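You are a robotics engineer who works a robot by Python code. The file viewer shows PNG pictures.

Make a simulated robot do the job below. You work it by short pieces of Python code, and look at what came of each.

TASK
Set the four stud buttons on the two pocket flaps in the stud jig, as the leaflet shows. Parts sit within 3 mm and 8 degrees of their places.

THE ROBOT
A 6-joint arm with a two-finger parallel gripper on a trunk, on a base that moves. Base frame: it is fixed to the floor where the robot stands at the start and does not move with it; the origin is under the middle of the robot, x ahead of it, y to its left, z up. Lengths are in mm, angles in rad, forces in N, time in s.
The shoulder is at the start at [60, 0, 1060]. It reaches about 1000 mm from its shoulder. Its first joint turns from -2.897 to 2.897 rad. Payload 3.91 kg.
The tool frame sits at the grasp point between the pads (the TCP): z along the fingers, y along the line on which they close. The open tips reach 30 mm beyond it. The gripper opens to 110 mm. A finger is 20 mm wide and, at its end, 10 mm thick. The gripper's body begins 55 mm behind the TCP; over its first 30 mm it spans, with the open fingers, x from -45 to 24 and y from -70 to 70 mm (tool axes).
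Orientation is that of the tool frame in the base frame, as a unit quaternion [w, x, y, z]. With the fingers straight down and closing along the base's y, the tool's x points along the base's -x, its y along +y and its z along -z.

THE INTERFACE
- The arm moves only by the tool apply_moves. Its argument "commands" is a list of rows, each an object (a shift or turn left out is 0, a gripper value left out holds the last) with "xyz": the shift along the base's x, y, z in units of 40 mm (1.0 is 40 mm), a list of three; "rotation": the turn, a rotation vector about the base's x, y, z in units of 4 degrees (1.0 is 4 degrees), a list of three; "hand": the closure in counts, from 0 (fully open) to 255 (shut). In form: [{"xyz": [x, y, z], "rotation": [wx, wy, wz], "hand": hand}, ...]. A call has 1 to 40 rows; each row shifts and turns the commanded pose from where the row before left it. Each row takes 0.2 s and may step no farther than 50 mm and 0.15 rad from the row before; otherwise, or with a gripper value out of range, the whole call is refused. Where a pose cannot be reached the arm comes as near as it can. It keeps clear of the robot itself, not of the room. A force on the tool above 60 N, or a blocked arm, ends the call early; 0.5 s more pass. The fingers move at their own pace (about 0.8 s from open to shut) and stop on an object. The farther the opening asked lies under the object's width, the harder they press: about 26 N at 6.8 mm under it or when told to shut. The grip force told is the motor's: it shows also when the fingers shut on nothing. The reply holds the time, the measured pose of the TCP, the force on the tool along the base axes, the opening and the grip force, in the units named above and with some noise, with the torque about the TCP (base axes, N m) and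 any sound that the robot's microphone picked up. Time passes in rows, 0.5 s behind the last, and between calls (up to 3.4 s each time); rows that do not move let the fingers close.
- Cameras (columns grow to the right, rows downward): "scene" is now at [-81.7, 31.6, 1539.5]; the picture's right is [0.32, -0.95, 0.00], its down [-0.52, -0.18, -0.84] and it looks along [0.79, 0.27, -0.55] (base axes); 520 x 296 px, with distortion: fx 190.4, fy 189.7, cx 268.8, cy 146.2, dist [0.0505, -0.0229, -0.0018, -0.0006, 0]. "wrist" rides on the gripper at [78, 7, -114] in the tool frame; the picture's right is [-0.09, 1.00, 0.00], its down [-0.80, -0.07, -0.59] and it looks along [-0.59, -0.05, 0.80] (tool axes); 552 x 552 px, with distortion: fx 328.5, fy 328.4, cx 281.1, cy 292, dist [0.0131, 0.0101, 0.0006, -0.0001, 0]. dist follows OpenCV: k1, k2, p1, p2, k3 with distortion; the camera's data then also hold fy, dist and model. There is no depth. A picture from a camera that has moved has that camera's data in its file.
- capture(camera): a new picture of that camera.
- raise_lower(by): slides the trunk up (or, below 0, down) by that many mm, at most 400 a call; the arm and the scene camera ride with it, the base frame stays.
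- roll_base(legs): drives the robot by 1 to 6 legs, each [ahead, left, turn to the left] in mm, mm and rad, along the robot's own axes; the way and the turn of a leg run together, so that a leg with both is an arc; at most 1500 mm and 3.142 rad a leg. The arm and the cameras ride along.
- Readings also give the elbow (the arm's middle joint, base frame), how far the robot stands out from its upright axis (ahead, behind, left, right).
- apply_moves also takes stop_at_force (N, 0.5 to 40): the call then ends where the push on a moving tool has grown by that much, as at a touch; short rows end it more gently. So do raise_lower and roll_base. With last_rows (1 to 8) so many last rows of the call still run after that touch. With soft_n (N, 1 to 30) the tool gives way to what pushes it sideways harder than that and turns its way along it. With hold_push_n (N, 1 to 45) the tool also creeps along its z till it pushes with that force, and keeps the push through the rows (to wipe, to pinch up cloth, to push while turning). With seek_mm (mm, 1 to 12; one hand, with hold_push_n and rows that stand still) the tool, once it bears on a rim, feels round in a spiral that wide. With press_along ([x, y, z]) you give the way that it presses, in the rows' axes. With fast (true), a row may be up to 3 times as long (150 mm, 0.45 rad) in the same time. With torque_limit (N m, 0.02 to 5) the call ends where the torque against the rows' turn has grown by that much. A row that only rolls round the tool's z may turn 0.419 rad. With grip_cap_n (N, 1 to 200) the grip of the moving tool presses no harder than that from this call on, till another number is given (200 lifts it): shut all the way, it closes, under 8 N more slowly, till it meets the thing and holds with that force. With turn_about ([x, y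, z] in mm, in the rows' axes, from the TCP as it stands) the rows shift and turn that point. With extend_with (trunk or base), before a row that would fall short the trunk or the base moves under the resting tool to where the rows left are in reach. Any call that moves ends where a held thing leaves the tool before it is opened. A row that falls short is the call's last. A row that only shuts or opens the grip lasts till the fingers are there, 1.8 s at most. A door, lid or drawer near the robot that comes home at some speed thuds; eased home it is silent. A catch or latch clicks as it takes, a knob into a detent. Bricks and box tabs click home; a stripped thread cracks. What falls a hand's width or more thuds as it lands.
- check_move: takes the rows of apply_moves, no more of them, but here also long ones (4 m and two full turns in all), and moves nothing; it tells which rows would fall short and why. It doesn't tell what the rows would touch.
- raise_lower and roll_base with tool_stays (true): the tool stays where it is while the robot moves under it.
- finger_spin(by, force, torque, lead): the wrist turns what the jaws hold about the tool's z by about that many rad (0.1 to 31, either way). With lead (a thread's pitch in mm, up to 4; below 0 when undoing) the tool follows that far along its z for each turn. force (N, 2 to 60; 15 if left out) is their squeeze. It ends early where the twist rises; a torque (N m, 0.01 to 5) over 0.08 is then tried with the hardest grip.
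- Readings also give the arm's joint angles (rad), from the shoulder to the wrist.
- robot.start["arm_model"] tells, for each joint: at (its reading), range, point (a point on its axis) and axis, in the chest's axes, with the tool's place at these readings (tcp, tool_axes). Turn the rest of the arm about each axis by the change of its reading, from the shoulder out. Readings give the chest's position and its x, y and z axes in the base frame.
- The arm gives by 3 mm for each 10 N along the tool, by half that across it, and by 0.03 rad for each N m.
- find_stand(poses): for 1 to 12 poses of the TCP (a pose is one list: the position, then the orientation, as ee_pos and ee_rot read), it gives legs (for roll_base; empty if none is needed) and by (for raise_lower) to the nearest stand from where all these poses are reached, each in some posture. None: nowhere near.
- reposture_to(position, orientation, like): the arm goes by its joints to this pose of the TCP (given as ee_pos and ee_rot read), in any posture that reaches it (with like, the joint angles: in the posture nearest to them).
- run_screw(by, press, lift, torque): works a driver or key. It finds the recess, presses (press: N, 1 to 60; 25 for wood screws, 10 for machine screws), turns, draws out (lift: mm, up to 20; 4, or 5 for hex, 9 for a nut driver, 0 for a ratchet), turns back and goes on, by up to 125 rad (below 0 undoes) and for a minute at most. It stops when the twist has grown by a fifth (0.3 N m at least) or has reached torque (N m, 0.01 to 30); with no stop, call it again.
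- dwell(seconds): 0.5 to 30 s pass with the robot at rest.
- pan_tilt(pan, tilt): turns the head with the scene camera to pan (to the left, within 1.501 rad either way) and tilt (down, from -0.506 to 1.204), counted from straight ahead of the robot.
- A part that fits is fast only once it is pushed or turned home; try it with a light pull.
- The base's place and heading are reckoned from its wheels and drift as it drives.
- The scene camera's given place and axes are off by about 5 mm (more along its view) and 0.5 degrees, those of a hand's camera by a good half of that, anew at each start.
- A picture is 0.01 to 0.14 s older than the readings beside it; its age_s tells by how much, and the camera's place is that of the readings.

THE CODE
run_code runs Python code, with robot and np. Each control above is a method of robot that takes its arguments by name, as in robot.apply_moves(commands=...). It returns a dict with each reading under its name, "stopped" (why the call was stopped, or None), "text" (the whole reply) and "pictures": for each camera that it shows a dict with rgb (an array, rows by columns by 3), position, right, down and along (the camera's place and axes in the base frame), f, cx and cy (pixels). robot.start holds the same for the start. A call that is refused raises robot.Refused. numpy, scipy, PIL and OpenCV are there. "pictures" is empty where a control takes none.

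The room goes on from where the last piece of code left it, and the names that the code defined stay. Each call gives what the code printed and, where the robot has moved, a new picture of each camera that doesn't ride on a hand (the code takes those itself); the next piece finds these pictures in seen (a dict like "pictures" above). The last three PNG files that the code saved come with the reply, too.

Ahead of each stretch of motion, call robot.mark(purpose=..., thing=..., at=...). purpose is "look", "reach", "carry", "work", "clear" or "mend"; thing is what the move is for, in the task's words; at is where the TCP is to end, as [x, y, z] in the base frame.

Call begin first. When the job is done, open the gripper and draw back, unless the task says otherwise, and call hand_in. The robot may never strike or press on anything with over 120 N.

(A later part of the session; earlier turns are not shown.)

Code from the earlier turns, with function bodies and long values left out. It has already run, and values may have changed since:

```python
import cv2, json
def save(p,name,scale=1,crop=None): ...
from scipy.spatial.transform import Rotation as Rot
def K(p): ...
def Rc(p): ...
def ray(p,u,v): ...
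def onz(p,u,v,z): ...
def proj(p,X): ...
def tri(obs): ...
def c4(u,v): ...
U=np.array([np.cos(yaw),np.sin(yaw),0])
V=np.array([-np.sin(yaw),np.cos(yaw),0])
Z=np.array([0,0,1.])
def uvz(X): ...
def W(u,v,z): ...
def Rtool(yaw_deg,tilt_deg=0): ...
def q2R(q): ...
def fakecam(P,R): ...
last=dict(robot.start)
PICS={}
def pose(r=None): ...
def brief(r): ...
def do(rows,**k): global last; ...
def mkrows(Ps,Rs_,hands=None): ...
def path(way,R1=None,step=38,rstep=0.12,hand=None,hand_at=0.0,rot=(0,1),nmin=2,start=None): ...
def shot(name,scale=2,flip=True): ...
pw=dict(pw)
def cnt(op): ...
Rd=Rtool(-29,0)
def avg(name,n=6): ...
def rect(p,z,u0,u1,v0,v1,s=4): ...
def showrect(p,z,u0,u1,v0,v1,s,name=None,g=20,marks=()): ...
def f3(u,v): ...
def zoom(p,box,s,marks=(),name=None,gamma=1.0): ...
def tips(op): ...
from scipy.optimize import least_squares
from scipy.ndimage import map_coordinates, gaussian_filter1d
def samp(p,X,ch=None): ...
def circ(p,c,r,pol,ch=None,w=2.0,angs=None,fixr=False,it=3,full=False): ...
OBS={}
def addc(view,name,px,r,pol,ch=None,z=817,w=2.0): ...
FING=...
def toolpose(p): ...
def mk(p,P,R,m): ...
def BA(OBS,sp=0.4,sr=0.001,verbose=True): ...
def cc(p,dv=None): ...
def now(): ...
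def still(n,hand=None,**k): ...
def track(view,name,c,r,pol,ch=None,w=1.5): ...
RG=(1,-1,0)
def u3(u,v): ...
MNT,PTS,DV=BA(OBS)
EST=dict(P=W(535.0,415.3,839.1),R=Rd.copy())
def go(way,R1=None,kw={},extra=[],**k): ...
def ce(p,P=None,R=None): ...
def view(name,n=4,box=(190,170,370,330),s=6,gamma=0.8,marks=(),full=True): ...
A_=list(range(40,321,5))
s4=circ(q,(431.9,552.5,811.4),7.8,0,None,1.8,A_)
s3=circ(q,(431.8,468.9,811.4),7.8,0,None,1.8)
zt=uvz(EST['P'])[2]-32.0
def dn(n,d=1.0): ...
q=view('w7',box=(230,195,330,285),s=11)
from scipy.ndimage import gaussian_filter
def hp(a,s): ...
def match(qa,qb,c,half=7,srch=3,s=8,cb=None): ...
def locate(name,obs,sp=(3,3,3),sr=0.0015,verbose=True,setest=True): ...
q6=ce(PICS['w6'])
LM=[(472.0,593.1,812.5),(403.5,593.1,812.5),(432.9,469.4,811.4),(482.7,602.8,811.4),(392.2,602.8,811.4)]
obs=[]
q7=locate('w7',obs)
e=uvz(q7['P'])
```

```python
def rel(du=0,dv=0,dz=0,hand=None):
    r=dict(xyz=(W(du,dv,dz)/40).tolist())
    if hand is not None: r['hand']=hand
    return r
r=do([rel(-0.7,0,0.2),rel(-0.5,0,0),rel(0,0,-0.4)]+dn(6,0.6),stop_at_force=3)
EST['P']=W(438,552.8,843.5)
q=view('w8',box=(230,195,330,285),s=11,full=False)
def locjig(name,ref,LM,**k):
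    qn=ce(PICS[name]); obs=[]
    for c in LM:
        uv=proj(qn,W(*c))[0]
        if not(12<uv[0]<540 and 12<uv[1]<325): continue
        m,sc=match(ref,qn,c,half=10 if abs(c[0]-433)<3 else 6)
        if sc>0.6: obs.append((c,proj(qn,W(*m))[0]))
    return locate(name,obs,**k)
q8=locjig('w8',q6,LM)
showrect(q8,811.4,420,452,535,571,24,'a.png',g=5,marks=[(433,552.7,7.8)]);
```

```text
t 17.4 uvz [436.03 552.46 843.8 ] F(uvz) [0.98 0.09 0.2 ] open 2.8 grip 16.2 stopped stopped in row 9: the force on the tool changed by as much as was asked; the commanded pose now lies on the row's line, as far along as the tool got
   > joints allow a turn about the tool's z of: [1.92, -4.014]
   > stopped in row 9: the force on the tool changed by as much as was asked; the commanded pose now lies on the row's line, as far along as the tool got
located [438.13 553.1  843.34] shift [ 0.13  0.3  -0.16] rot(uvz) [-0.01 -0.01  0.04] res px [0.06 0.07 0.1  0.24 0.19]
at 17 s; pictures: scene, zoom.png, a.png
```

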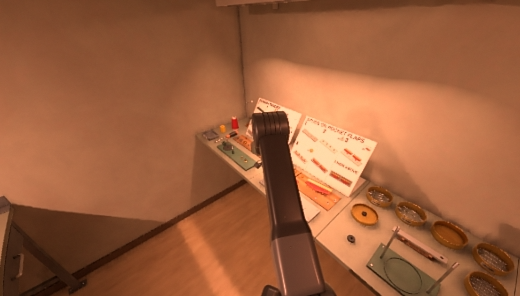

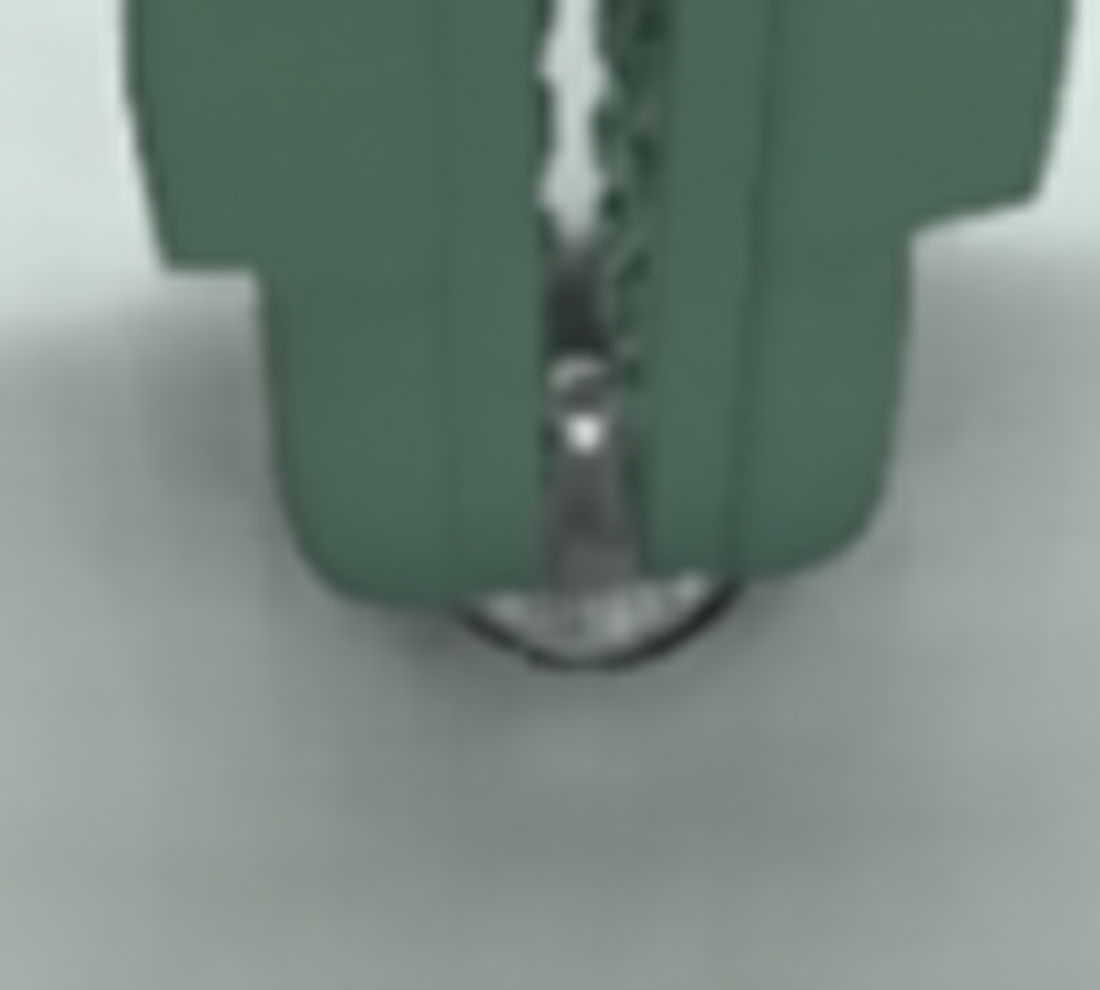

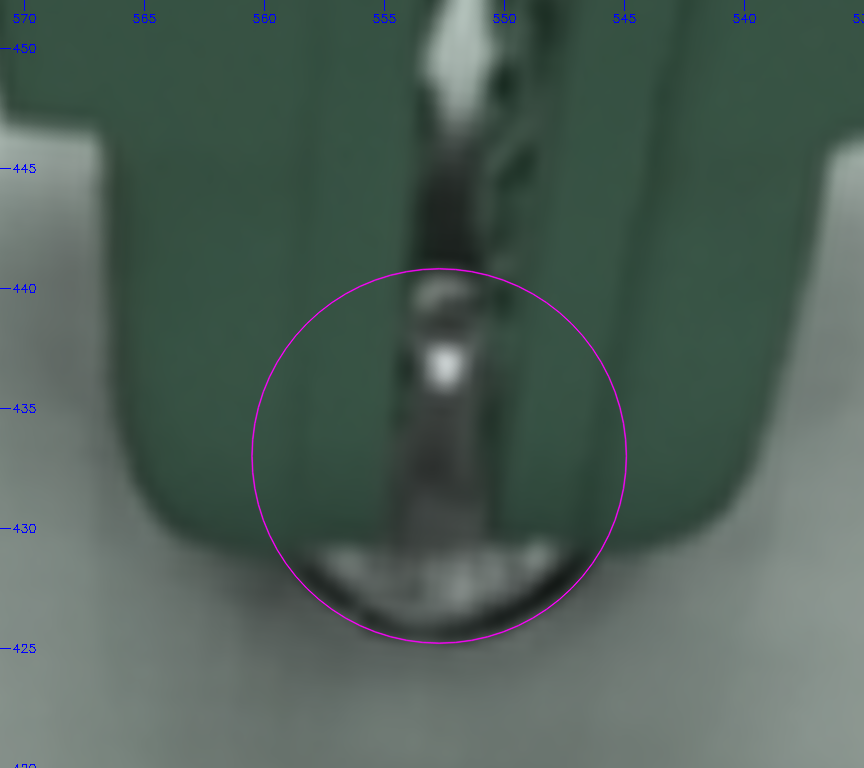

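```python
robot.mark(purpose='clear',thing='first tack (stud)',at=W(438,553,860).tolist())
r=do([rel(hand=cnt(22))])
robot.mark(purpose='reach',thing='second tack (stud)',at=W(535,327.2,839).tolist())
go([(438.1,553.1,900),(535,327.2,900),(535,327.2,856)],step=42)
q=view('w9')
c=circ(q,(530,327.2,806.9),6.9,-1,(0,0,1),2.5); print(c, 'in tool',q['R'].T@(W(*c[0])-q['P']))
```

```text
t 18.2 uvz [436.4  552.21 843.7 ] F(uvz) [ 0.2   0.46 -0.1 ] open 21.7 grip 0.0 stopped None
   > mean force: [0.11, 0.15, 0.18]
   > joints allow a turn about the tool's z of: [1.92, -4.014]
t 20.5 uvz [533.01 325.52 854.1 ] F(uvz) [0.03 0.36 0.  ] open 21.7 grip 0.1 stopped None
   > joints allow a turn about the tool's z of: [2.269, -3.665]
   est [535.  327.2 856. ] cam-TCP [532.99 326.31 854.63] rot err [-0.2   0.19 -0.11] 9 rows [1.0, 1.7, -0.003]
(array([533.6 , 326.57, 806.9 ]), np.float64(7.095016393531283), np.float64(0.048792425996127875), np.int64(60)) in tool [ 1.4  -0.63 49.1 ]
at 20 s; pictures: scene, full.png, zoom.png
```

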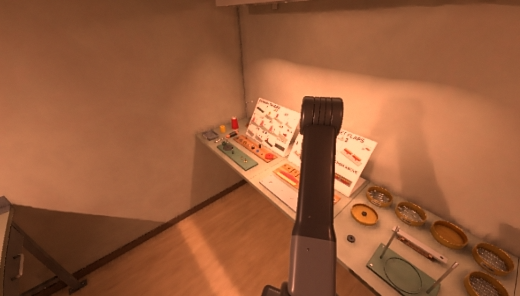

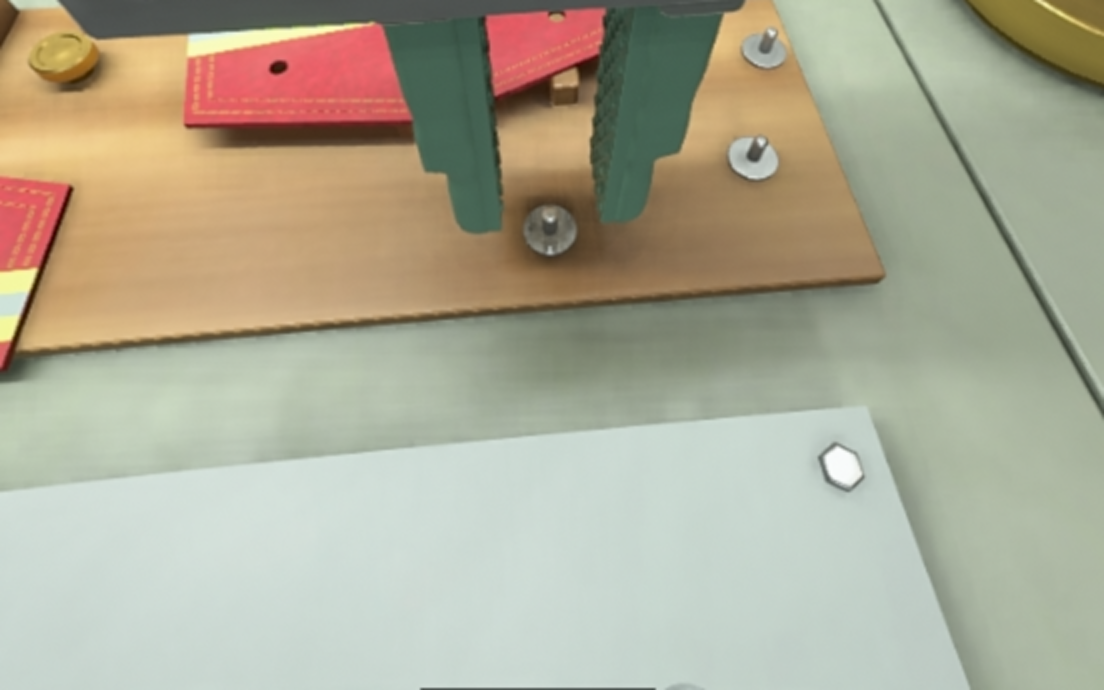

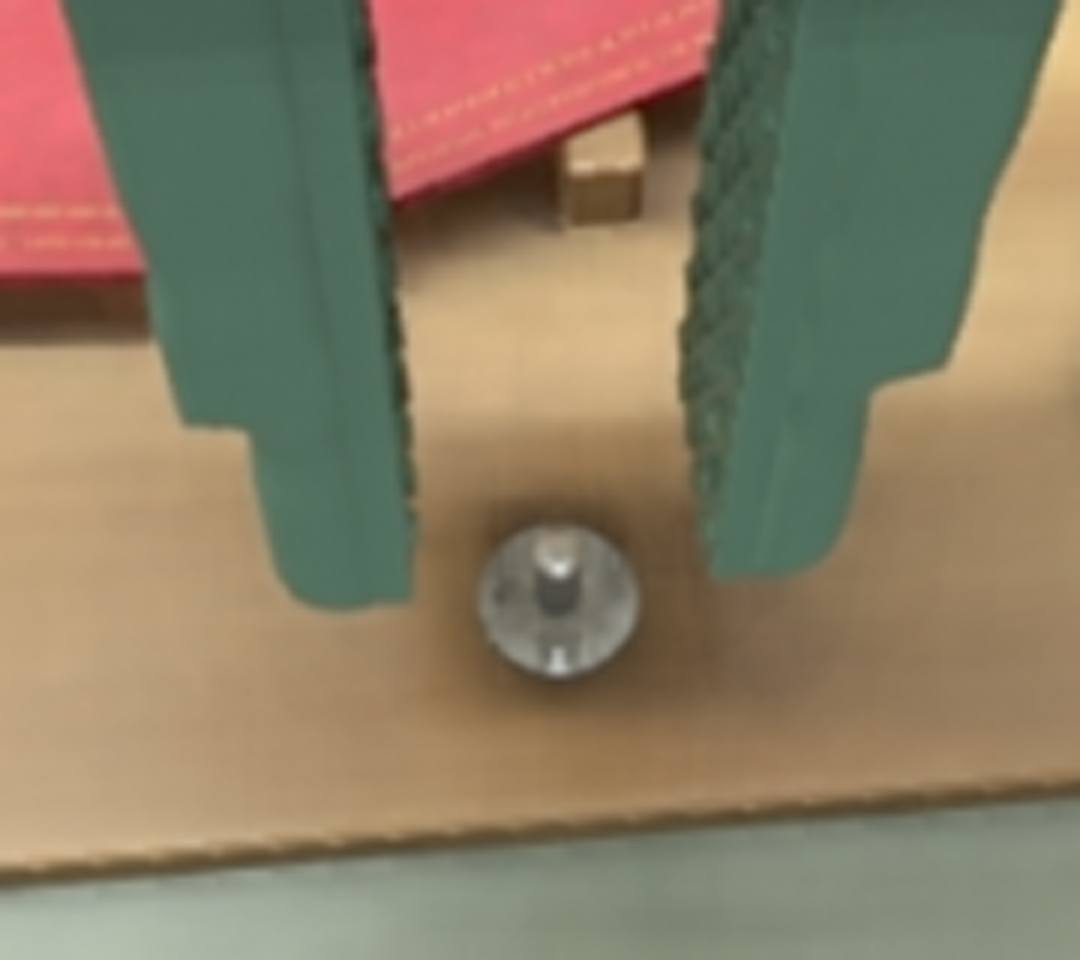

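```python
def fl2(u,v): return np.array([551-((u+0.5)/2-0.5),344-((v+0.5)/2-0.5)])
def tr2(view,q,name,c,r,pol,ch=None,w=2.0,angs=None):
    cN,rr,e,n=circ(q,c,r,pol,ch,w,angs); OBS[(view,name)]=proj(q,W(*cN))[0]; print(view,name,cN,round(rr,2),round(e,2),n); return cN
q9=cc(PICS['w9'])
for k in('t1','t2','t4'): tr2('w9',q9,k,(PTS[k][0]+1,PTS[k][1],806.9),6.9,-1,(0,0,1),2.5)
def link(name,c,va,vb,qa,qb,half=6,srch=4):
    if (va,name) not in OBS: OBS[(va,name)]=proj(qa,W(*c))[0]
    c=uvz(onz(qa,*OBS[(va,name)],c[2])); m,sc=match(qa,qb,c,half,srch)
    print(name,va,vb,None if m is None else m-c,round(sc,2))
    if sc>0.7: OBS[(vb,name)]=proj(qb,W(*m))[0]
q2,q3,q4=[cc(PICS[k]) for k in('w2','w3','w4')]
for n_,z in(('bR',812.8),('pR',811.4),('boR0',805.5),('cR2',817),('cL4',808)):
    link(n_,(*PTS[n_][:2],z),'w3','w9',q3,q9); link(n_,(*PTS[n_][:2],z),'w3','w2',q3,q2)
for n_,z in(('cL3',808),('cL4',808),('cLt',808)):
    link(n_,(*PTS[n_][:2],z),'w3','w4',q3,q4); link(n_,(*PTS[n_][:2],z),'w3','w2',q3,q2)
for vw,qq in(('w2',q2),('w9',q9)): tr2(vw,qq,'hR2',(583.5,400,817),2.5,1,RG,2.0)
link('bL',(470,592.5,812.8),'w2','w6',q2,q6); link('pL',(481.3,602.3,811.4),'w2','w6',q2,q6)
OBS[('w6','s3')]=proj(q6,W(432.9,469.3,811.4))[0]
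for n_,c in(('bL',(472,593.1,812.8)),('bL0',(403.5,593.1,812.8)),('s3',(432.9,469.4,811.4)),('pL',(482.7,602.8,811.4)),('pL0',(392.2,602.8,811.4))):
    for vw,qq in(('w7',q7),('w8',q8)): link(n_,c,'w6',vw,q6,qq,half=10 if n_=='s3' else 6)
OBS[('w0','bL0')]=np.array(c4(1040,521)); OBS[('w0','pL0')]=np.array(c4(1078,503)); OBS[('w0','pR0')]=np.array(c4(15,95))
def grp(k):
    if k[0] in'sp': return 0
    if k[:2]=='bo': return 1
    if k[0]=='b': return 2
    if k[0]=='t': return 3
    if k[:2] in('hL','cL'): return 4
    if k[:2] in('hR','cR'): return 5
def BA2(OBS,sp=0.9,sr=0.003):
    views=sorted({v for v,k in OBS}); names=[k for k in sorted({k for v,k in OBS}) if sum((v,k) in OBS for v in views)>1]
    zg=np.array([811.4,805.4,812.8,806.9,808,817]); G=np.array([grp(k) for k in names])
    X0=np.array([np.mean([uvz(onz(cc(PICS[v]),*OBS[(v,k)],zg[grp(k)]))[:2] for v in views if (v,k) in OBS],0) for k in names])
    nv=len(views); TP=[toolpose(PICS[v]) for v in views]; IDX=[[j for j,k in enumerate(names) if (v,k) in OBS] for v in views]
    def un(x): return x[:6],x[6:9],x[9:15],x[15:15+6*nv].reshape(-1,6),x[15+6*nv:].reshape(-1,2)
    def f(x):
        m,(off,hw,zt),z,dv,X=un(x); XW=X[:,:1]*U+X[:,1:]*V+z[G][:,None]*Z
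        res=[m[:3]/2.0,m[3:]/0.005,[(off-0.8)/0.7,(hw-9.8)/0.5,(zt-30)/0.3,(z[3]-z[1]-1.3)/0.3,(z[2]-z[0]-1.5)/0.7,(z[4]-z[1]-2.2)/0.6],dv[:,:3].ravel()/sp,dv[:,3:].ravel()/sr]
        t=mk(pw,np.zeros(3),np.eye(3),m)
        res.append((proj(t,[[sx*hw,sy*(op/2+off),zt] for _,op,sx,sy in FING])-np.array([a[0] for a in FING])).ravel()/0.4)
        for i,v in enumerate(views):
            P,R=TP[i]; q=mk(PICS[v],P+dv[i,:3],Rot.from_rotvec(dv[i,3:]).as_matrix()@R,m)
            res.append((proj(q,XW[IDX[i]])-np.array([OBS[(v,names[j])] for j in IDX[i]])).ravel()/(0.4 if v=='w0' else 0.25))
        return np.concatenate([np.ravel(a) for a in res])
    x0=np.r_[MNT,0.9,9.6,30,zg,np.zeros(6*nv),X0.ravel()]
    s=least_squares(f,x0,x_scale='jac',loss='soft_l1',f_scale=2); sd=np.sqrt(np.diag(np.linalg.inv(s.jac.T@s.jac)))
    m,fg,z,dv,X=un(s.x); print('cost',s.cost,len(s.fun)-len(x0),'mount',m[:3],np.degrees(m[3:]),fg,'z',z,sd[9:15])
    out={}
    for i,v in enumerate(views):
        P,R=TP[i]; P=P+dv[i,:3]; R=Rot.from_rotvec(dv[i,3:]).as_matrix()@R; out[v]=(P,R)
        print(v,uvz(P),'corr',uvz(dv[i,:3]),'rot vs Rd',np.degrees(uvz(Rot.from_matrix(R@Rd.T).as_rotvec())))
    pts={k:np.r_[xx,z[g]] for k,xx,g in zip(names,X,G)}; print({k:np.round(v[:2],1).tolist() for k,v in pts.items()})
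    return m,pts,out,z
MNT2,PTS2,POS2,ZG=BA2(OBS)
```

```text
w9 t1 [547.86 265.9  806.9 ] 6.85 0.07 60
w9 t2 [530.89 325.51 806.9 ] 7.03 0.05 60
w9 t4 [586.74 251.36 806.9 ] 6.65 0.06 55
bR w3 w9 [ 0.9  -2.83  0.  ] 0.95
bR w3 w2 [-0.3  -1.38  0.  ] 0.94
pR w3 w9 [ 0.98 -2.89  0.  ] 0.92
pR w3 w2 [-0.16 -1.52  0.  ] 0.93
boR0 w3 w9 [ 0.99 -3.48  0.  ] 0.97
boR0 w3 w2 [-0.08 -1.71  0.  ] 0.96
cR2 w3 w9 [ 1.34 -1.32  0.  ] 0.86
cR2 w3 w2 [-0.84 -1.95  0.  ] 0.47
cL4 w3 w9 [ 1.08 -1.75  0.  ] 0.93
cL4 w3 w2 [-0.97 -0.66  0.  ] 0.73
cL3 w3 w4 [ 0.21 -0.13  0.  ] 0.96
cL3 w3 w2 [-0.54 -0.84  0.  ] 0.86
cL4 w3 w4 [ 0.25 -0.04  0.  ] 0.87
cL4 w3 w2 [-0.97 -0.66  0.  ] 0.73
cLt w3 w4 [ 0.13 -0.36  0.  ] 0.87
cLt w3 w2 [-1.32 -1.91  0.  ] 0.86
w2 hR2 [582.24 400.74 817.  ] 2.04 0.05 60
w9 hR2 [584.8  400.74 817.  ] 2.38 0.05 60
bL w2 w6 [1.93 0.74 0.  ] 0.81
pL w2 w6 [2.44 0.97 0.  ] 0.14
bL w6 w7 [ 0.02 -0.01  0.  ] 0.98
bL w6 w8 [ 0.   -0.03  0.  ] 0.97
bL0 w6 w7 [ 0.   -0.04  0.  ] 0.99
bL0 w6 w8 [ 0.   -0.03  0.  ] 0.99
s3 w6 w7 [-0.01  0.04  0.  ] 0.98
s3 w6 w8 [0.03 0.04 0.  ] 0.98
pL w6 w7 [ 0.   -0.11  0.  ] 0.94
pL w6 w8 [ 0.02 -0.14  0.  ] 0.91
pL0 w6 w7 [-0.05  0.06  0.  ] 0.97
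pL0 w6 w8 [-0.04  0.12  0.  ] 0.96
cost 36.037788979834076 135 mount [0.08 1.18 2.09] [-0.18  0.24 -0.18] [ 0.91  9.61 29.96] z [810.97 805.15 812.58 806.67 807.35 817.25] [0.83 0.94 0.84 0.92 0.92 0.95]
w0 [ 237.91  550.74 1115.92] corr [ 0.01  0.03 -0.22] rot vs Rd [-0.05  0.08 28.98]
w2 [510.36 404.27 985.03] corr [0.64 0.25 0.23] rot vs Rd [-0.13 -0.43  0.01]
w3 [533.58 381.76 877.83] corr [ 0.4  -0.52  0.04] rot vs Rd [-0.05  0.14 -0.11]
w4 [535.07 413.7  839.06] corr [-0.28 -0.98  0.15] rot vs Rd [-0.19  0.31 -0.17]
w6 [443.61 551.78 855.6 ] corr [0.06 0.04 0.36] rot vs Rd [-0.11 -0.   -0.14]
w7 [437.79 552.07 845.44] corr [-0.01  0.51 -0.3 ] rot vs Rd [-0.13  0.   -0.1 ]
w8 [436.71 552.35 843.81] corr [-0.32 -0.09  0.35] rot vs Rd [-0.11 -0.07 -0.1 ]
w9 [532.47 327.09 854.  ] corr [-0.52  0.79 -0.63] rot vs Rd [-0.1   0.04 -0.03]
{'bL': [470.1, 591.8], 'bL0': [402.4, 592.5], 'bR': [469.6, 272.3], 'bR0': [402.2, 272.1], 'boR': [625.2, 241.6], 'boR0': [511.1, 242.5], 'cL1': [503.8, 588.5], 'cL2': [551.1, 589.7], 'cL3': [506.3, 454.0], 'cL4': [554.1, 454.7], 'cLt': [568.9, 523.2], 'cR': [587.0, 290.9], 'cR2': [564.5, 423.5], 'hL1': [540.0, 480.3], 'hL2': [538.3, 564.3], 'hR1': [597.0, 318.0], 'hR2': [583.1, 401.1], 'pL': [482.0, 602.0], 'pL0': [391.1, 602.3], 'pR': [480.5, 261.5], 's1': [431.7, 312.3], 's2': [431.9, 396.0], 's3': [431.9, 467.7], 's4': [432.1, 551.8], 't1': [547.2, 267.0], 't2': [530.1, 326.3], 't3n': [530.5, 414.2], 't4': [586.0, 252.4]}
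at 20 s; pictures: none, as the robot has not moved
```

```python
MNT=MNT2; PTS=PTS2
for v,(P,R) in POS2.items(): PICS[v]['locP'],PICS[v]['locR']=P,R
def cl(v): p=PICS[v]; return ce(p,p['locP'],p['locR'])
EST['P']=POS2['w9'][0].copy()
def loc(name,refs,skip=(),srch=4,**k):
    """locate a view by patches of landmarks from reference views"""
    p=PICS[name]; Pm,Rm=toolpose(p); p['estP']=0.5*(p['estP']+Pm); qn=ce(p); obs=[]; used=[]
    for n_,rv in refs:
        if n_ in skip: continue
        c=PTS[n_]; uv=proj(qn,W(*c))[0]
        if not(10<uv[0]<542 and 10<uv[1]<325): continue
        m,sc=match(cl(rv),qn,c,half=9 if n_[0] in'st' else 6,srch=srch)
        if sc>0.72: obs.append((c,proj(qn,W(*m))[0])); used.append(n_+'@'+rv)
    print(used); return locate(name,obs,**k)
BOARD=[('bR','w9'),('pR','w9'),('boR0','w9'),('cR2','w9'),('hR2','w9'),('t1','w9'),('t4','w9'),('cL4','w9')]
tg=(535.1,326.5,839.0)
robot.mark(purpose='reach',thing='second tack (stud)',at=W(*tg).tolist())
go([(535.1,326.5,848),tg],step=8,extra=[rel(),rel(hand=255),rel(hand=255)])
view('w10',box=(230,195,330,285),s=11,full=False); q=loc('w10',BOARD)
```

```text
t 22.9 uvz [535.98 325.11 840.2 ] F(uvz) [ 0.16  0.54 -0.2 ] open 2.9 grip 16.3 stopped None
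   > mean force: [-0.07, 0.0, 0.02]
   > joints allow a turn about the tool's z of: [2.269, -3.665]
   est [535.1 326.5 839. ] cam-TCP [535.64 326.51 839.82] rot err [-0.26  0.34 -0.1 ] 5 rows [1.0, 1.7, -0.003]
['bR@w9', 'pR@w9', 'boR0@w9', 'cR2@w9', 'hR2@w9', 't1@w9', 'cL4@w9']
located [535.4  325.59 839.48] shift [ 0.03 -0.91  0.07] rot(uvz) [-0.15 -0.    0.04] res px [0.14 0.07 0.38 0.05 0.08 0.15 0.03]
at 23 s; pictures: scene, zoom.png
```

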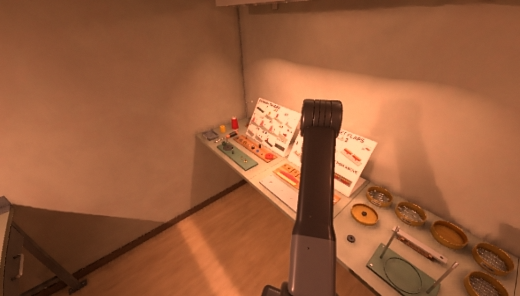

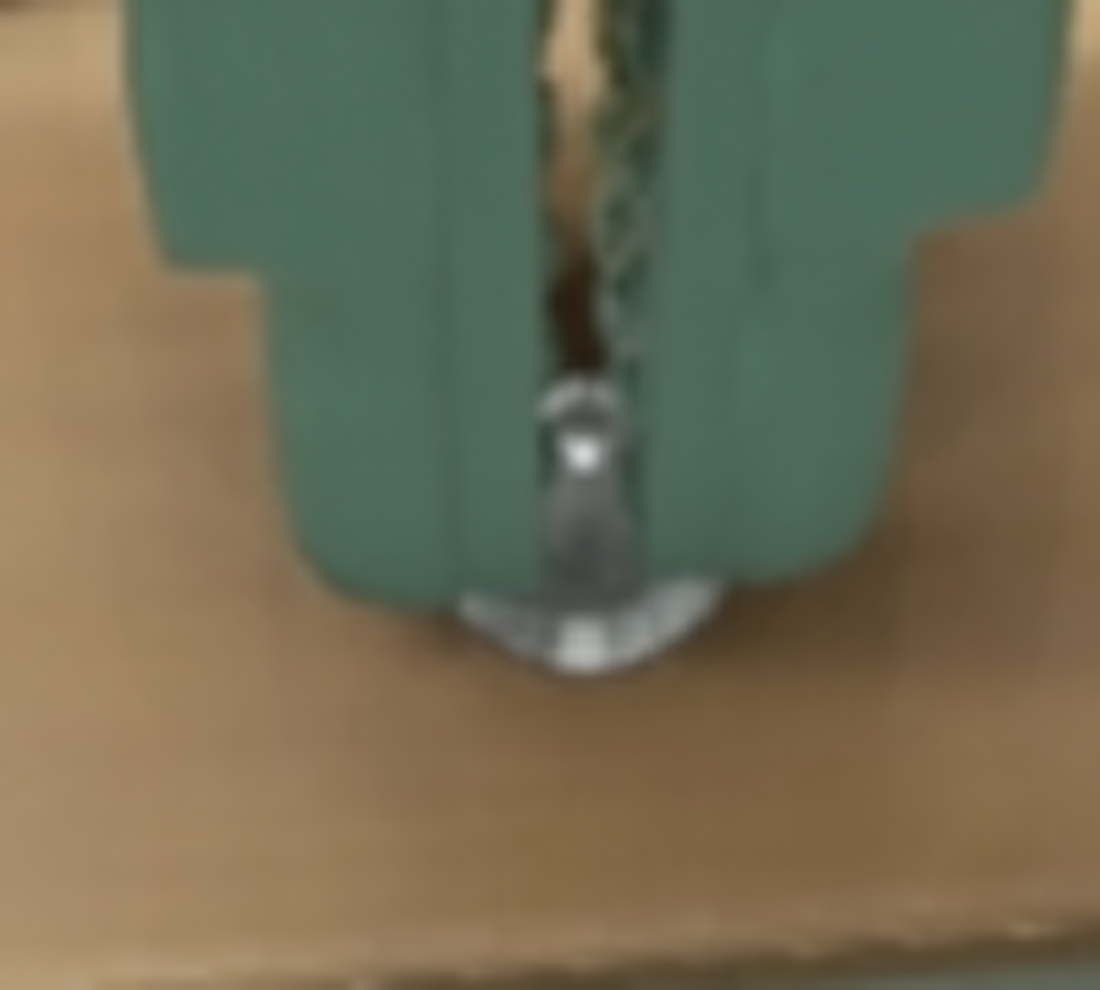

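```python
NEAR=list(range(132,229,3))
def heldtack(q):
    P=uvz(q['P']); c,r_,e,n=circ(q,(P[0]-5,P[1],ZG[3]),7.0,-1,(0,0,1),1.8,NEAR,fixr=True); t=q['R'].T@(W(*c)-q['P']); print('tack',c,e,n,'tool',t); return t
tk=heldtack(q)
print('first tack, for reference:'); q5=ce(PICS['w5'],POS2['w4'][0]+W(0,0.65,0),POS2['w4'][1]); heldtack(q5)
print('seat 4 in tool at w8', cl('w8')['R'].T@(W(*PTS['s4'])-cl('w8')['P']))
s=PTS['s3']; tg=(s[0]+tk[0],s[1],ZG[0]+tk[2]+1.5+3.0)
robot.mark(purpose='carry',thing='second tack (stud)',at=W(tg[0],tg[1],tg[2]-4.5).tolist())
P=uvz(EST['P'])
go([(P[0],P[1],885),(tg[0],tg[1],890),(tg[0],tg[1],875),tg],step=32)
q=view('w11',box=(230,195,330,285),s=11)
```

```text
tack [530.21 325.37 806.67] 0.050978867025195385 33 tool [ 5.19 -0.13 32.81]
first tack, for reference:
tack [530.54 414.24 806.67] 0.053411824717798595 33 tool [ 4.35 -0.02 32.41]
seat 4 in tool at w8 [ 4.69 -0.51 32.83]
t 25.1 uvz [438.91 465.79 847.5 ] F(uvz) [-0.07 -0.5   0.2 ] open 2.9 grip 16.3 stopped None
   > joints allow a turn about the tool's z of: [1.92, -3.84]
   est [437.13 467.74 848.28] cam-TCP [437.73 466.65 847.89] rot err [-0.24  0.45 -0.2 ] 9 rows [1.0, 1.7, -0.003]
at 25 s; pictures: scene, full.png, zoom.png
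```

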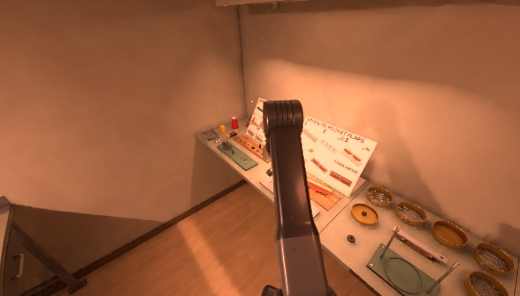

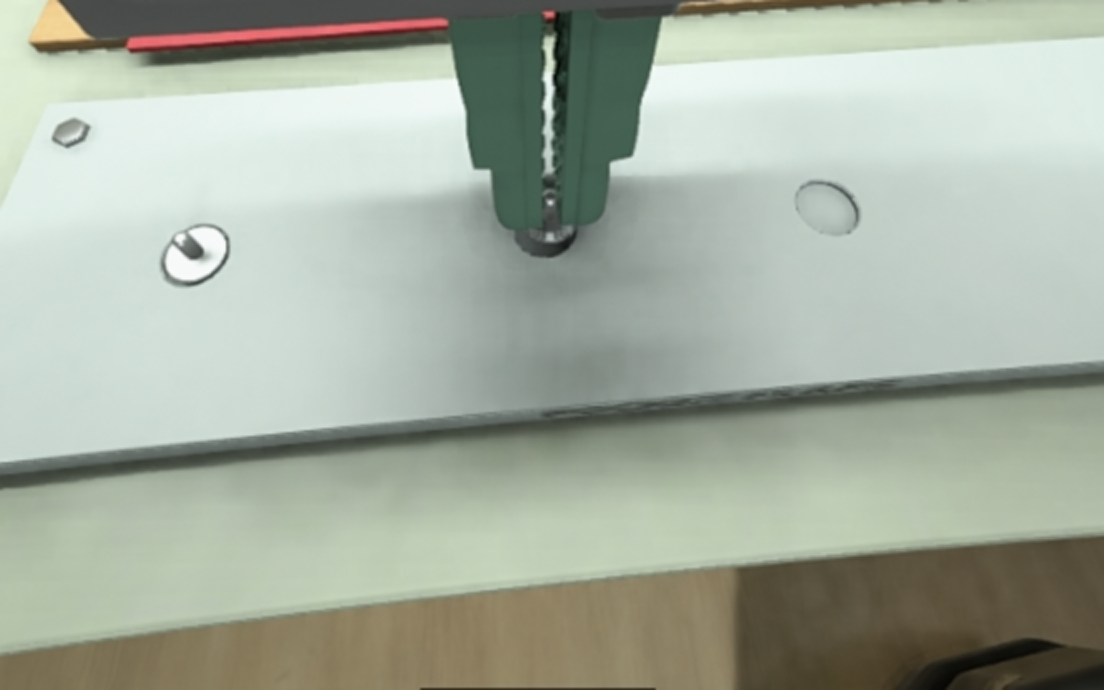

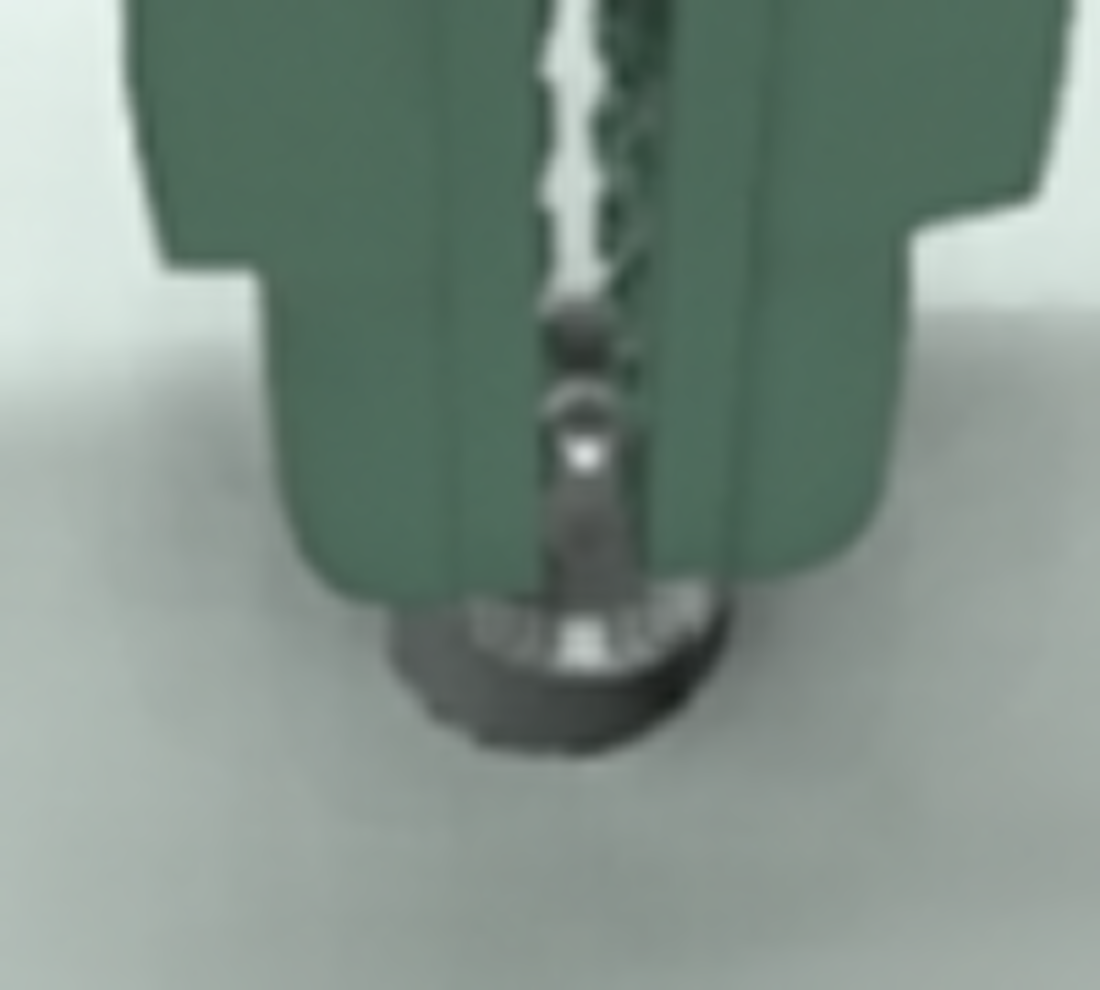

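```python
JZ=float(ZG[0]); ja=0.0017
def J(a,b,z=0): return np.array([431.9+a+ja*b,432.0+b-ja*a,JZ+z])
SEAT={'s1':J(0,-119.8),'s2':J(0,-35.9),'s3':J(0,35.9),'s4':J(0,119.8)}
def fingermask(op):
    m=np.zeros((552,552),np.uint8); t=mk(pw,np.zeros(3),np.eye(3),MNT)
    for sy in(-1,1):
        for zs,th in(((30.6,12),12),((16,-50),24)):
            pts=[[x,sy*(op/2+y),z] for x in(-11,11) for y in(-0.7,th) for z in zs]
            cv2.fillConvexPoly(m,cv2.convexHull(proj(t,pts).round().astype(np.int32)),1)
    cv2.fillPoly(m,[np.array([[0,346],[35,344],[40,323],[300,335],[508,319],[552,340],[552,552],[0,552]])],1); m[322:,:]=1
    m[:4]=1;m[:,:4]=1;m[:,-4:]=1
    return m
def edgepts(q,C,Nn,pol,ch=None,w=1.5,mask=None,thr=0.0):
    """C: n x 3 uvz points, Nn: n x 2 normals -> pixel places of the edge"""
    ts=np.arange(-w,w+1e-6,0.05); Cw=C[:,:1]*U+C[:,1:2]*V+C[:,2:]*Z; Nw=Nn[:,:1]*U+Nn[:,1:]*V
    X=Cw[:,None]+Nw[:,None]*ts[None,:,None]; I=samp(q,X,ch); G=gaussian_filter1d(I,3,axis=1,order=1,mode='nearest')*pol*20
    j=G.argmax(1); ok=(j>2)&(j<len(ts)-3)&(G.max(1)>thr); px=proj(q,X[np.arange(len(C)),j])
    ok&=(px>3).all(1)&(px<548).all(1)
    if mask is not None:
        for e in(0,-1):
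            pe=np.clip(proj(q,X[:,e]).round().astype(int),0,551); ok&=mask[pe[:,1],pe[:,0]]==0
    return px[ok],ok
def onplane(q,px,z):
    n=cv2.undistortPoints(np.asarray(px,float).reshape(-1,1,2),K(q),np.array(q['dist'],float))[:,0]
    d=np.c_[n,np.ones(len(n))]@Rc(q).T; X=q['position']+d*((z-q['position'][2])/d[:,2])[:,None]; return np.c_[X@U,X@V]
JM=dict(r=7.75,front=-40.8,back=49.5)
def jigedges(q,seats,w,mask,held=None):
    E=[]; an=np.radians(np.arange(0,360,5)); D=np.c_[np.cos(an),np.sin(an)]
    for k in seats:
        c=SEAT[k]; sel=np.ones(len(an),bool) if k!=held else (np.cos(an)<-0.35)
        px,_=edgepts(q,np.c_[c[:2]+JM['r']*D[sel],np.full(sel.sum(),JZ)],D[sel],1,None,w,mask,6)
        if len(px)>12: E.append((k,px))
    bs=np.arange(-160,161,3.); 
    px,_=edgepts(q,np.array([J(JM['front'],b) for b in bs]),np.tile([1.,0],(len(bs),1)),1,None,w,mask,15)
    if len(px)>5: E.append(('front',px))
    px,_=edgepts(q,np.array([J(JM['back'],b) for b in bs]),np.tile([1.,0],(len(bs),1)),-1,(0,0,1),w,mask,5)
    if len(px)>5: E.append(('back',px))
    return E
def jigres(q,E):
    out=[]
    for k,px in E:
        X=onplane(q,px,JZ)
        out.append(np.linalg.norm(X-SEAT[k][:2],axis=1)-JM['r'] if k in SEAT else X[:,0]-431.9-ja*(X[:,1]-432)-JM[k])
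    return out
def locj(name,seats=('s1','s2','s3','s4'),held=None,setest=True,init=None,extra=None):
    p=PICS[name]; Pm,Rm=toolpose(p); P0=0.5*(p['estP']+Pm) if init is None else init; R0_=Rot.from_matrix([p['estR'],Rm]).mean().as_matrix()
    mask=fingermask(p['open']); x=np.zeros(6)
    if extra is not None: mask=mask|extra
    Q=lambda x: ce(p,P0+W(*x[:3]),Rot.from_rotvec(x[3:]).as_matrix()@R0_)
    for w in(2.5,1.2,0.8):
        E=jigedges(Q(x),seats,w,mask,held)
        s=least_squares(lambda x: np.r_[np.concatenate(jigres(Q(x),E))/0.2,x[:3]/2,x[3:]/0.002],x,x_scale=[1,1,1,.005,.005,.005],loss='cauchy',f_scale=1.0 if w<2 else 2); x=s.x
    q=Q(x); p['locP'],p['locR']=q['P'],q['R']
    print(name,'located',uvz(q['P']),'rot vs est',np.degrees(uvz(Rot.from_matrix(q['R']@p['estR'].T).as_rotvec())),[(k,len(r),round(float(np.median(r)),2),round(float(r.std()),2)) for (k,_),r in zip(E,jigres(q,E))])
    if setest: EST['P']=q['P'].copy()
    return q
for v in('w6','w8'):
    qq=cl(v); E=jigedges(qq,SEAT,1.5,fingermask(3),'s4'); print(v,[(k,len(r),round(float(np.median(r)),2),round(float(r.std()),2)) for (k,_),r in zip(E,jigres(qq,E))])
q=locj('w11',held='s3')
print('seat - tack', SEAT['s3']-uvz(q['P']+q['R']@tk))
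print(circ(q,SEAT['s4'],6.9,-1,None,0.7))
```

```text
w6 [('s3', 72, 0.08, 0.23), ('s4', 27, 0.27, 0.1), ('front', 52, -0.31, 0.11), ('back', 40, -0.16, 0.1)]
w8 [('s3', 72, 0.01, 0.21), ('front', 50, -0.15, 0.3)]
w11 located [438.63 466.85 848.52] rot vs est [-0.51 -0.01 -0.12] [('s2', 72, 0.05, 0.14), ('s3', 27, -0.0, 0.13), ('s4', 69, 0.11, 0.29), ('front', 75, -0.05, 0.2), ('back', 51, -0.01, 0.12)]
seat - tack [-1.49  1.47 -4.74]
(array([432.72, 551.77, 810.97]), np.float64(6.8644236259948315), np.float64(0.053821835331639534), np.int64(60))
at 25 s; pictures: none, as the robot has not moved
```

```python
def settle(name,seat,tk,d,n=7):
    P=uvz(EST['P'])
    r=do([rel(d[0]*0.6,d[1]*0.6,-0.4),rel(d[0]*0.4,d[1]*0.4,-0.6),rel(0,0,-0.8)]+dn(n,0.8),stop_at_force=3)
    EST['P']=W(P[0]+d[0],P[1]+d[1],JZ+tk[2])
    view(name,box=(230,195,330,285),s=11,full=False); q=locj(name,[k for k in SEAT if k!=seat]); print('seat - tack', SEAT[seat]-uvz(q['P']+q['R']@tk)); return q
q=settle('w12','s3',tk,(-1.6,1.4))
```

```text
t 27.8 uvz [437.1  467.41 844.5 ] F(uvz) [ 0.83 -0.46  0.1 ] open 3.0 grip 16.6 stopped stopped in row 10: the force on the tool changed by as much as was asked; the commanded pose now lies on the row's line, as far along as the tool got
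   > joints allow a turn about the tool's z of: [1.92, -3.84]
   > stopped in row 10: the force on the tool changed by as much as was asked; the commanded pose now lies on the row's line, as far along as the tool got
w12 located [436.78 468.71 844.17] rot vs est [-0.74 -0.23 -0.18] [('s2', 72, 0.03, 0.15), ('s4', 68, 0.11, 0.25), ('front', 72, -0.04, 0.18), ('back', 30, -0.07, 0.15)]
seat - tack [ 0.24 -0.27 -0.37]
at 28 s; pictures: scene, zoom.png
```

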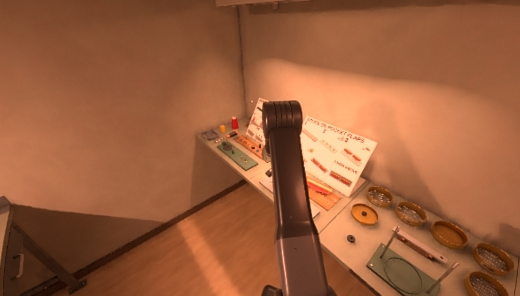

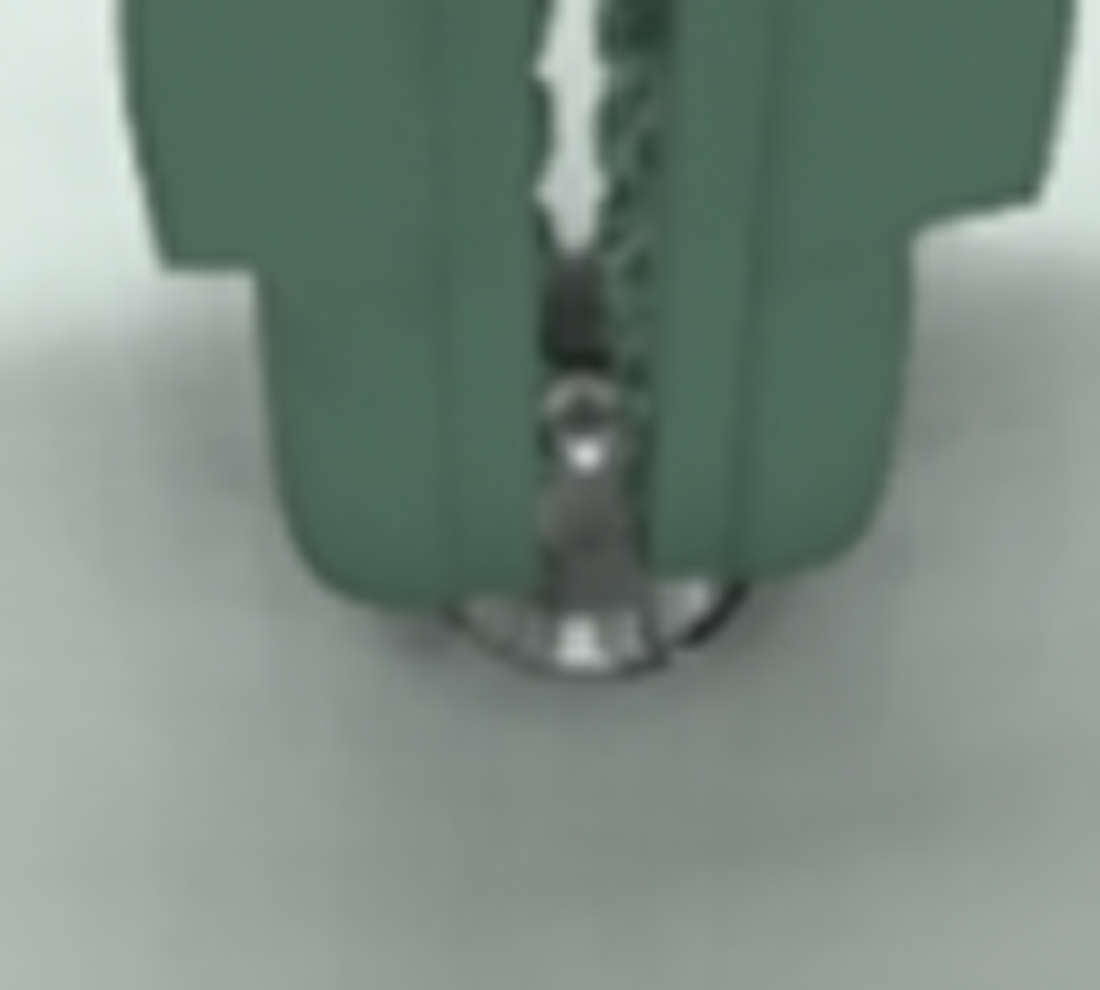

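```python
def release(thing,op=22):
    P=uvz(EST['P']); robot.mark(purpose='clear',thing=thing,at=W(P[0],P[1],P[2]+20).tolist()); return do([rel(hand=cnt(op))])
release('second tack (stud)')
P=uvz(EST['P']); t=PTS['t1']
robot.mark(purpose='reach',thing='third tack (stud)',at=W(t[0]+5,t[1],839).tolist())
go([(P[0],P[1],900),(t[0]+5,t[1],900),(t[0]+5,t[1],857)],step=42)
view('w13'); q=loc('w13',BOARD+[('cR','w3')],skip=('t1',))
c=circ(q,PTS['t1'],6.9,-1,(0,0,1),2.5); print(c, 'in tool',q['R'].T@(W(*c[0])-q['P']))
```

```text
t 28.9 uvz [436.87 467.4  844.7 ] F(uvz) [-0.29 -0.5  -0.5 ] open 22.0 grip 0.1 stopped None
   > mean force: [0.04, 0.02, 0.4]
   > joints allow a turn about the tool's z of: [1.92, -3.84]
t 31.6 uvz [551.22 265.87 856.5 ] F(uvz) [ 0.2  -0.57  0.3 ] open 22.0 grip 0.1 stopped None
   > joints allow a turn about the tool's z of: [2.443, -3.491]
   est [552.15 267.01 857.  ] cam-TCP [552.92 267.11 856.79] rot err [-0.19 -0.04 -0.16] 9 rows [1.0, 1.7, -0.003]
['bR@w9', 'pR@w9', 'boR0@w9', 'hR2@w9']
located [552.68 267.13 856.03] shift [ 0.15  0.07 -0.86] rot(uvz) [ 0.1  -0.   -0.12] res px [0.26 0.48 1.85 0.21]
(array([547.15, 267.05, 806.67]), np.float64(6.919239485508521), np.float64(0.03507709617116195), np.int64(60)) in tool [ 5.54 -0.18 49.37]
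at 32 s; pictures: scene, full.png, zoom.png
```

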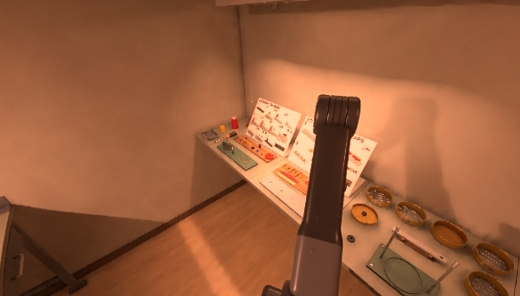

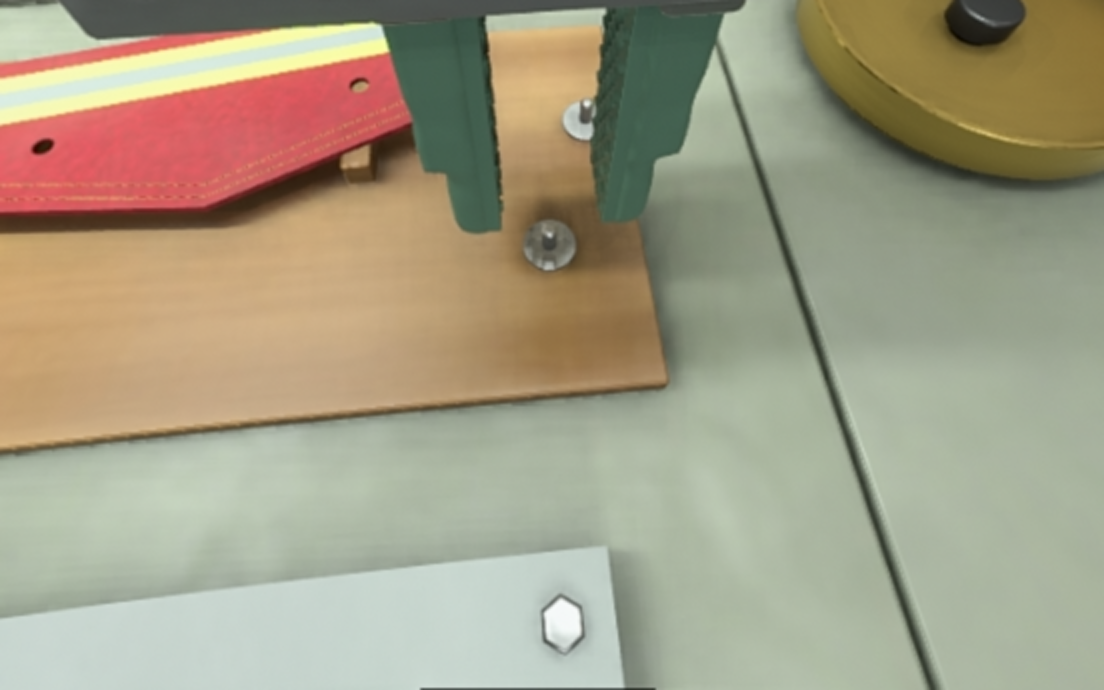

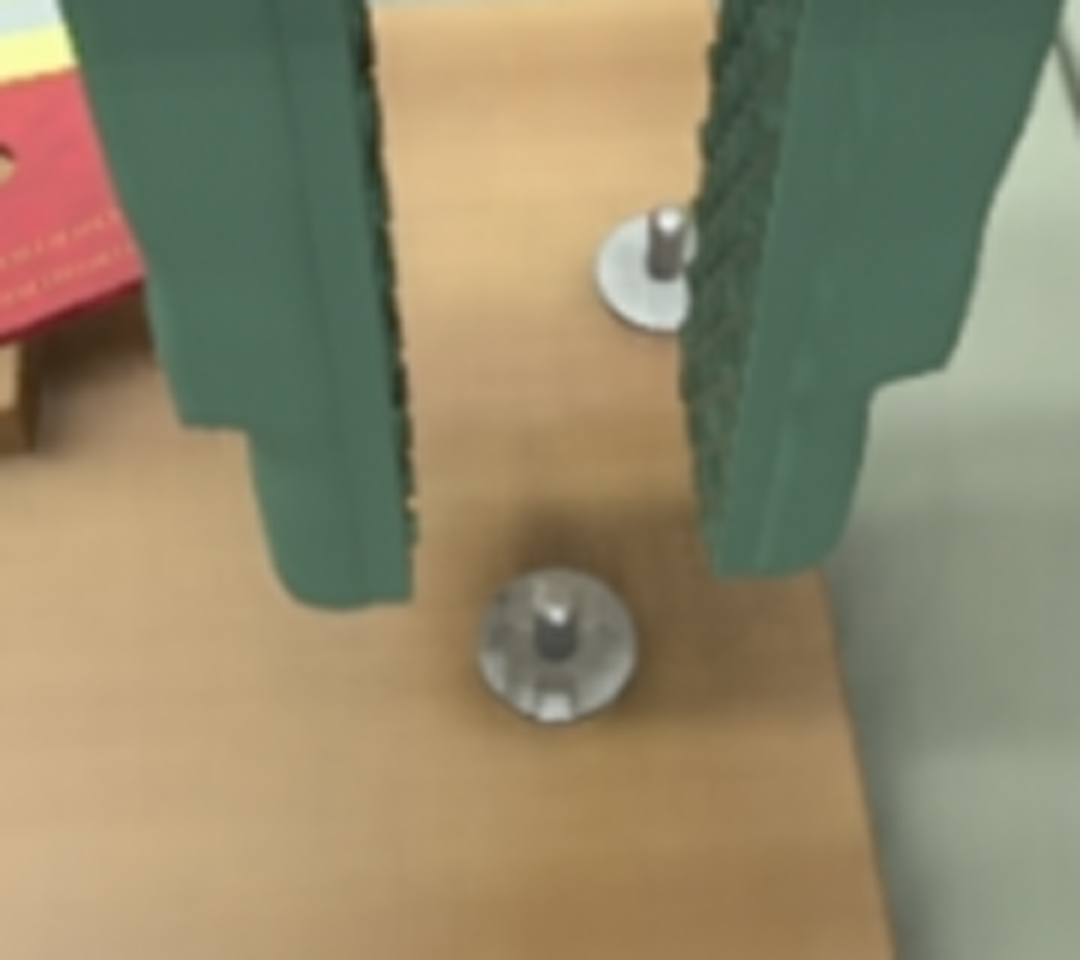

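```python
PTS['hR1']=tr2('w13',q,'hR1',PTS['hR1'],2.5,1,RG,1.5)
B2=[('bR','w13'),('pR','w13'),('boR0','w13'),('hR2','w13'),('hR1','w13')]
tg=(c[0][0]+5.2,c[0][1],838.9)
robot.mark(purpose='reach',thing='third tack (stud)',at=W(*tg).tolist())
go([tg],step=8,extra=[rel(),rel(hand=255),rel(hand=255)])
view('w14',box=(230,195,330,285),s=11,full=False); q=loc('w14',B2); tk=heldtack(q)
```

```text
w13 hR1 [596.71 317.99 817.25] 2.54 0.0 60
t 34.3 uvz [552.42 266.99 839.5 ] F(uvz) [0.09 0.05 0.4 ] open 2.9 grip 16.4 stopped None
   > mean force: [0.04, -0.05, 0.05]
   > joints allow a turn about the tool's z of: [2.443, -3.491]
   est [552.35 267.05 838.9 ] cam-TCP [552.16 267.35 839.84] rot err [-0.2   0.36 -0.07] 6 rows [1.0, 1.7, -0.003]
['bR@w13', 'pR@w13', 'boR0@w13', 'hR1@w13']
located [553.01 267.3  838.86] shift [ 0.75  0.1  -0.51] rot(uvz) [-0.04  0.05 -0.07] res px [0.38 0.33 0.13 0.16]
tack [547.49 267.18 806.67] 0.06101883161939714 33 tool [ 5.49 -0.11 32.2 ]
at 34 s; pictures: scene, zoom.png
```

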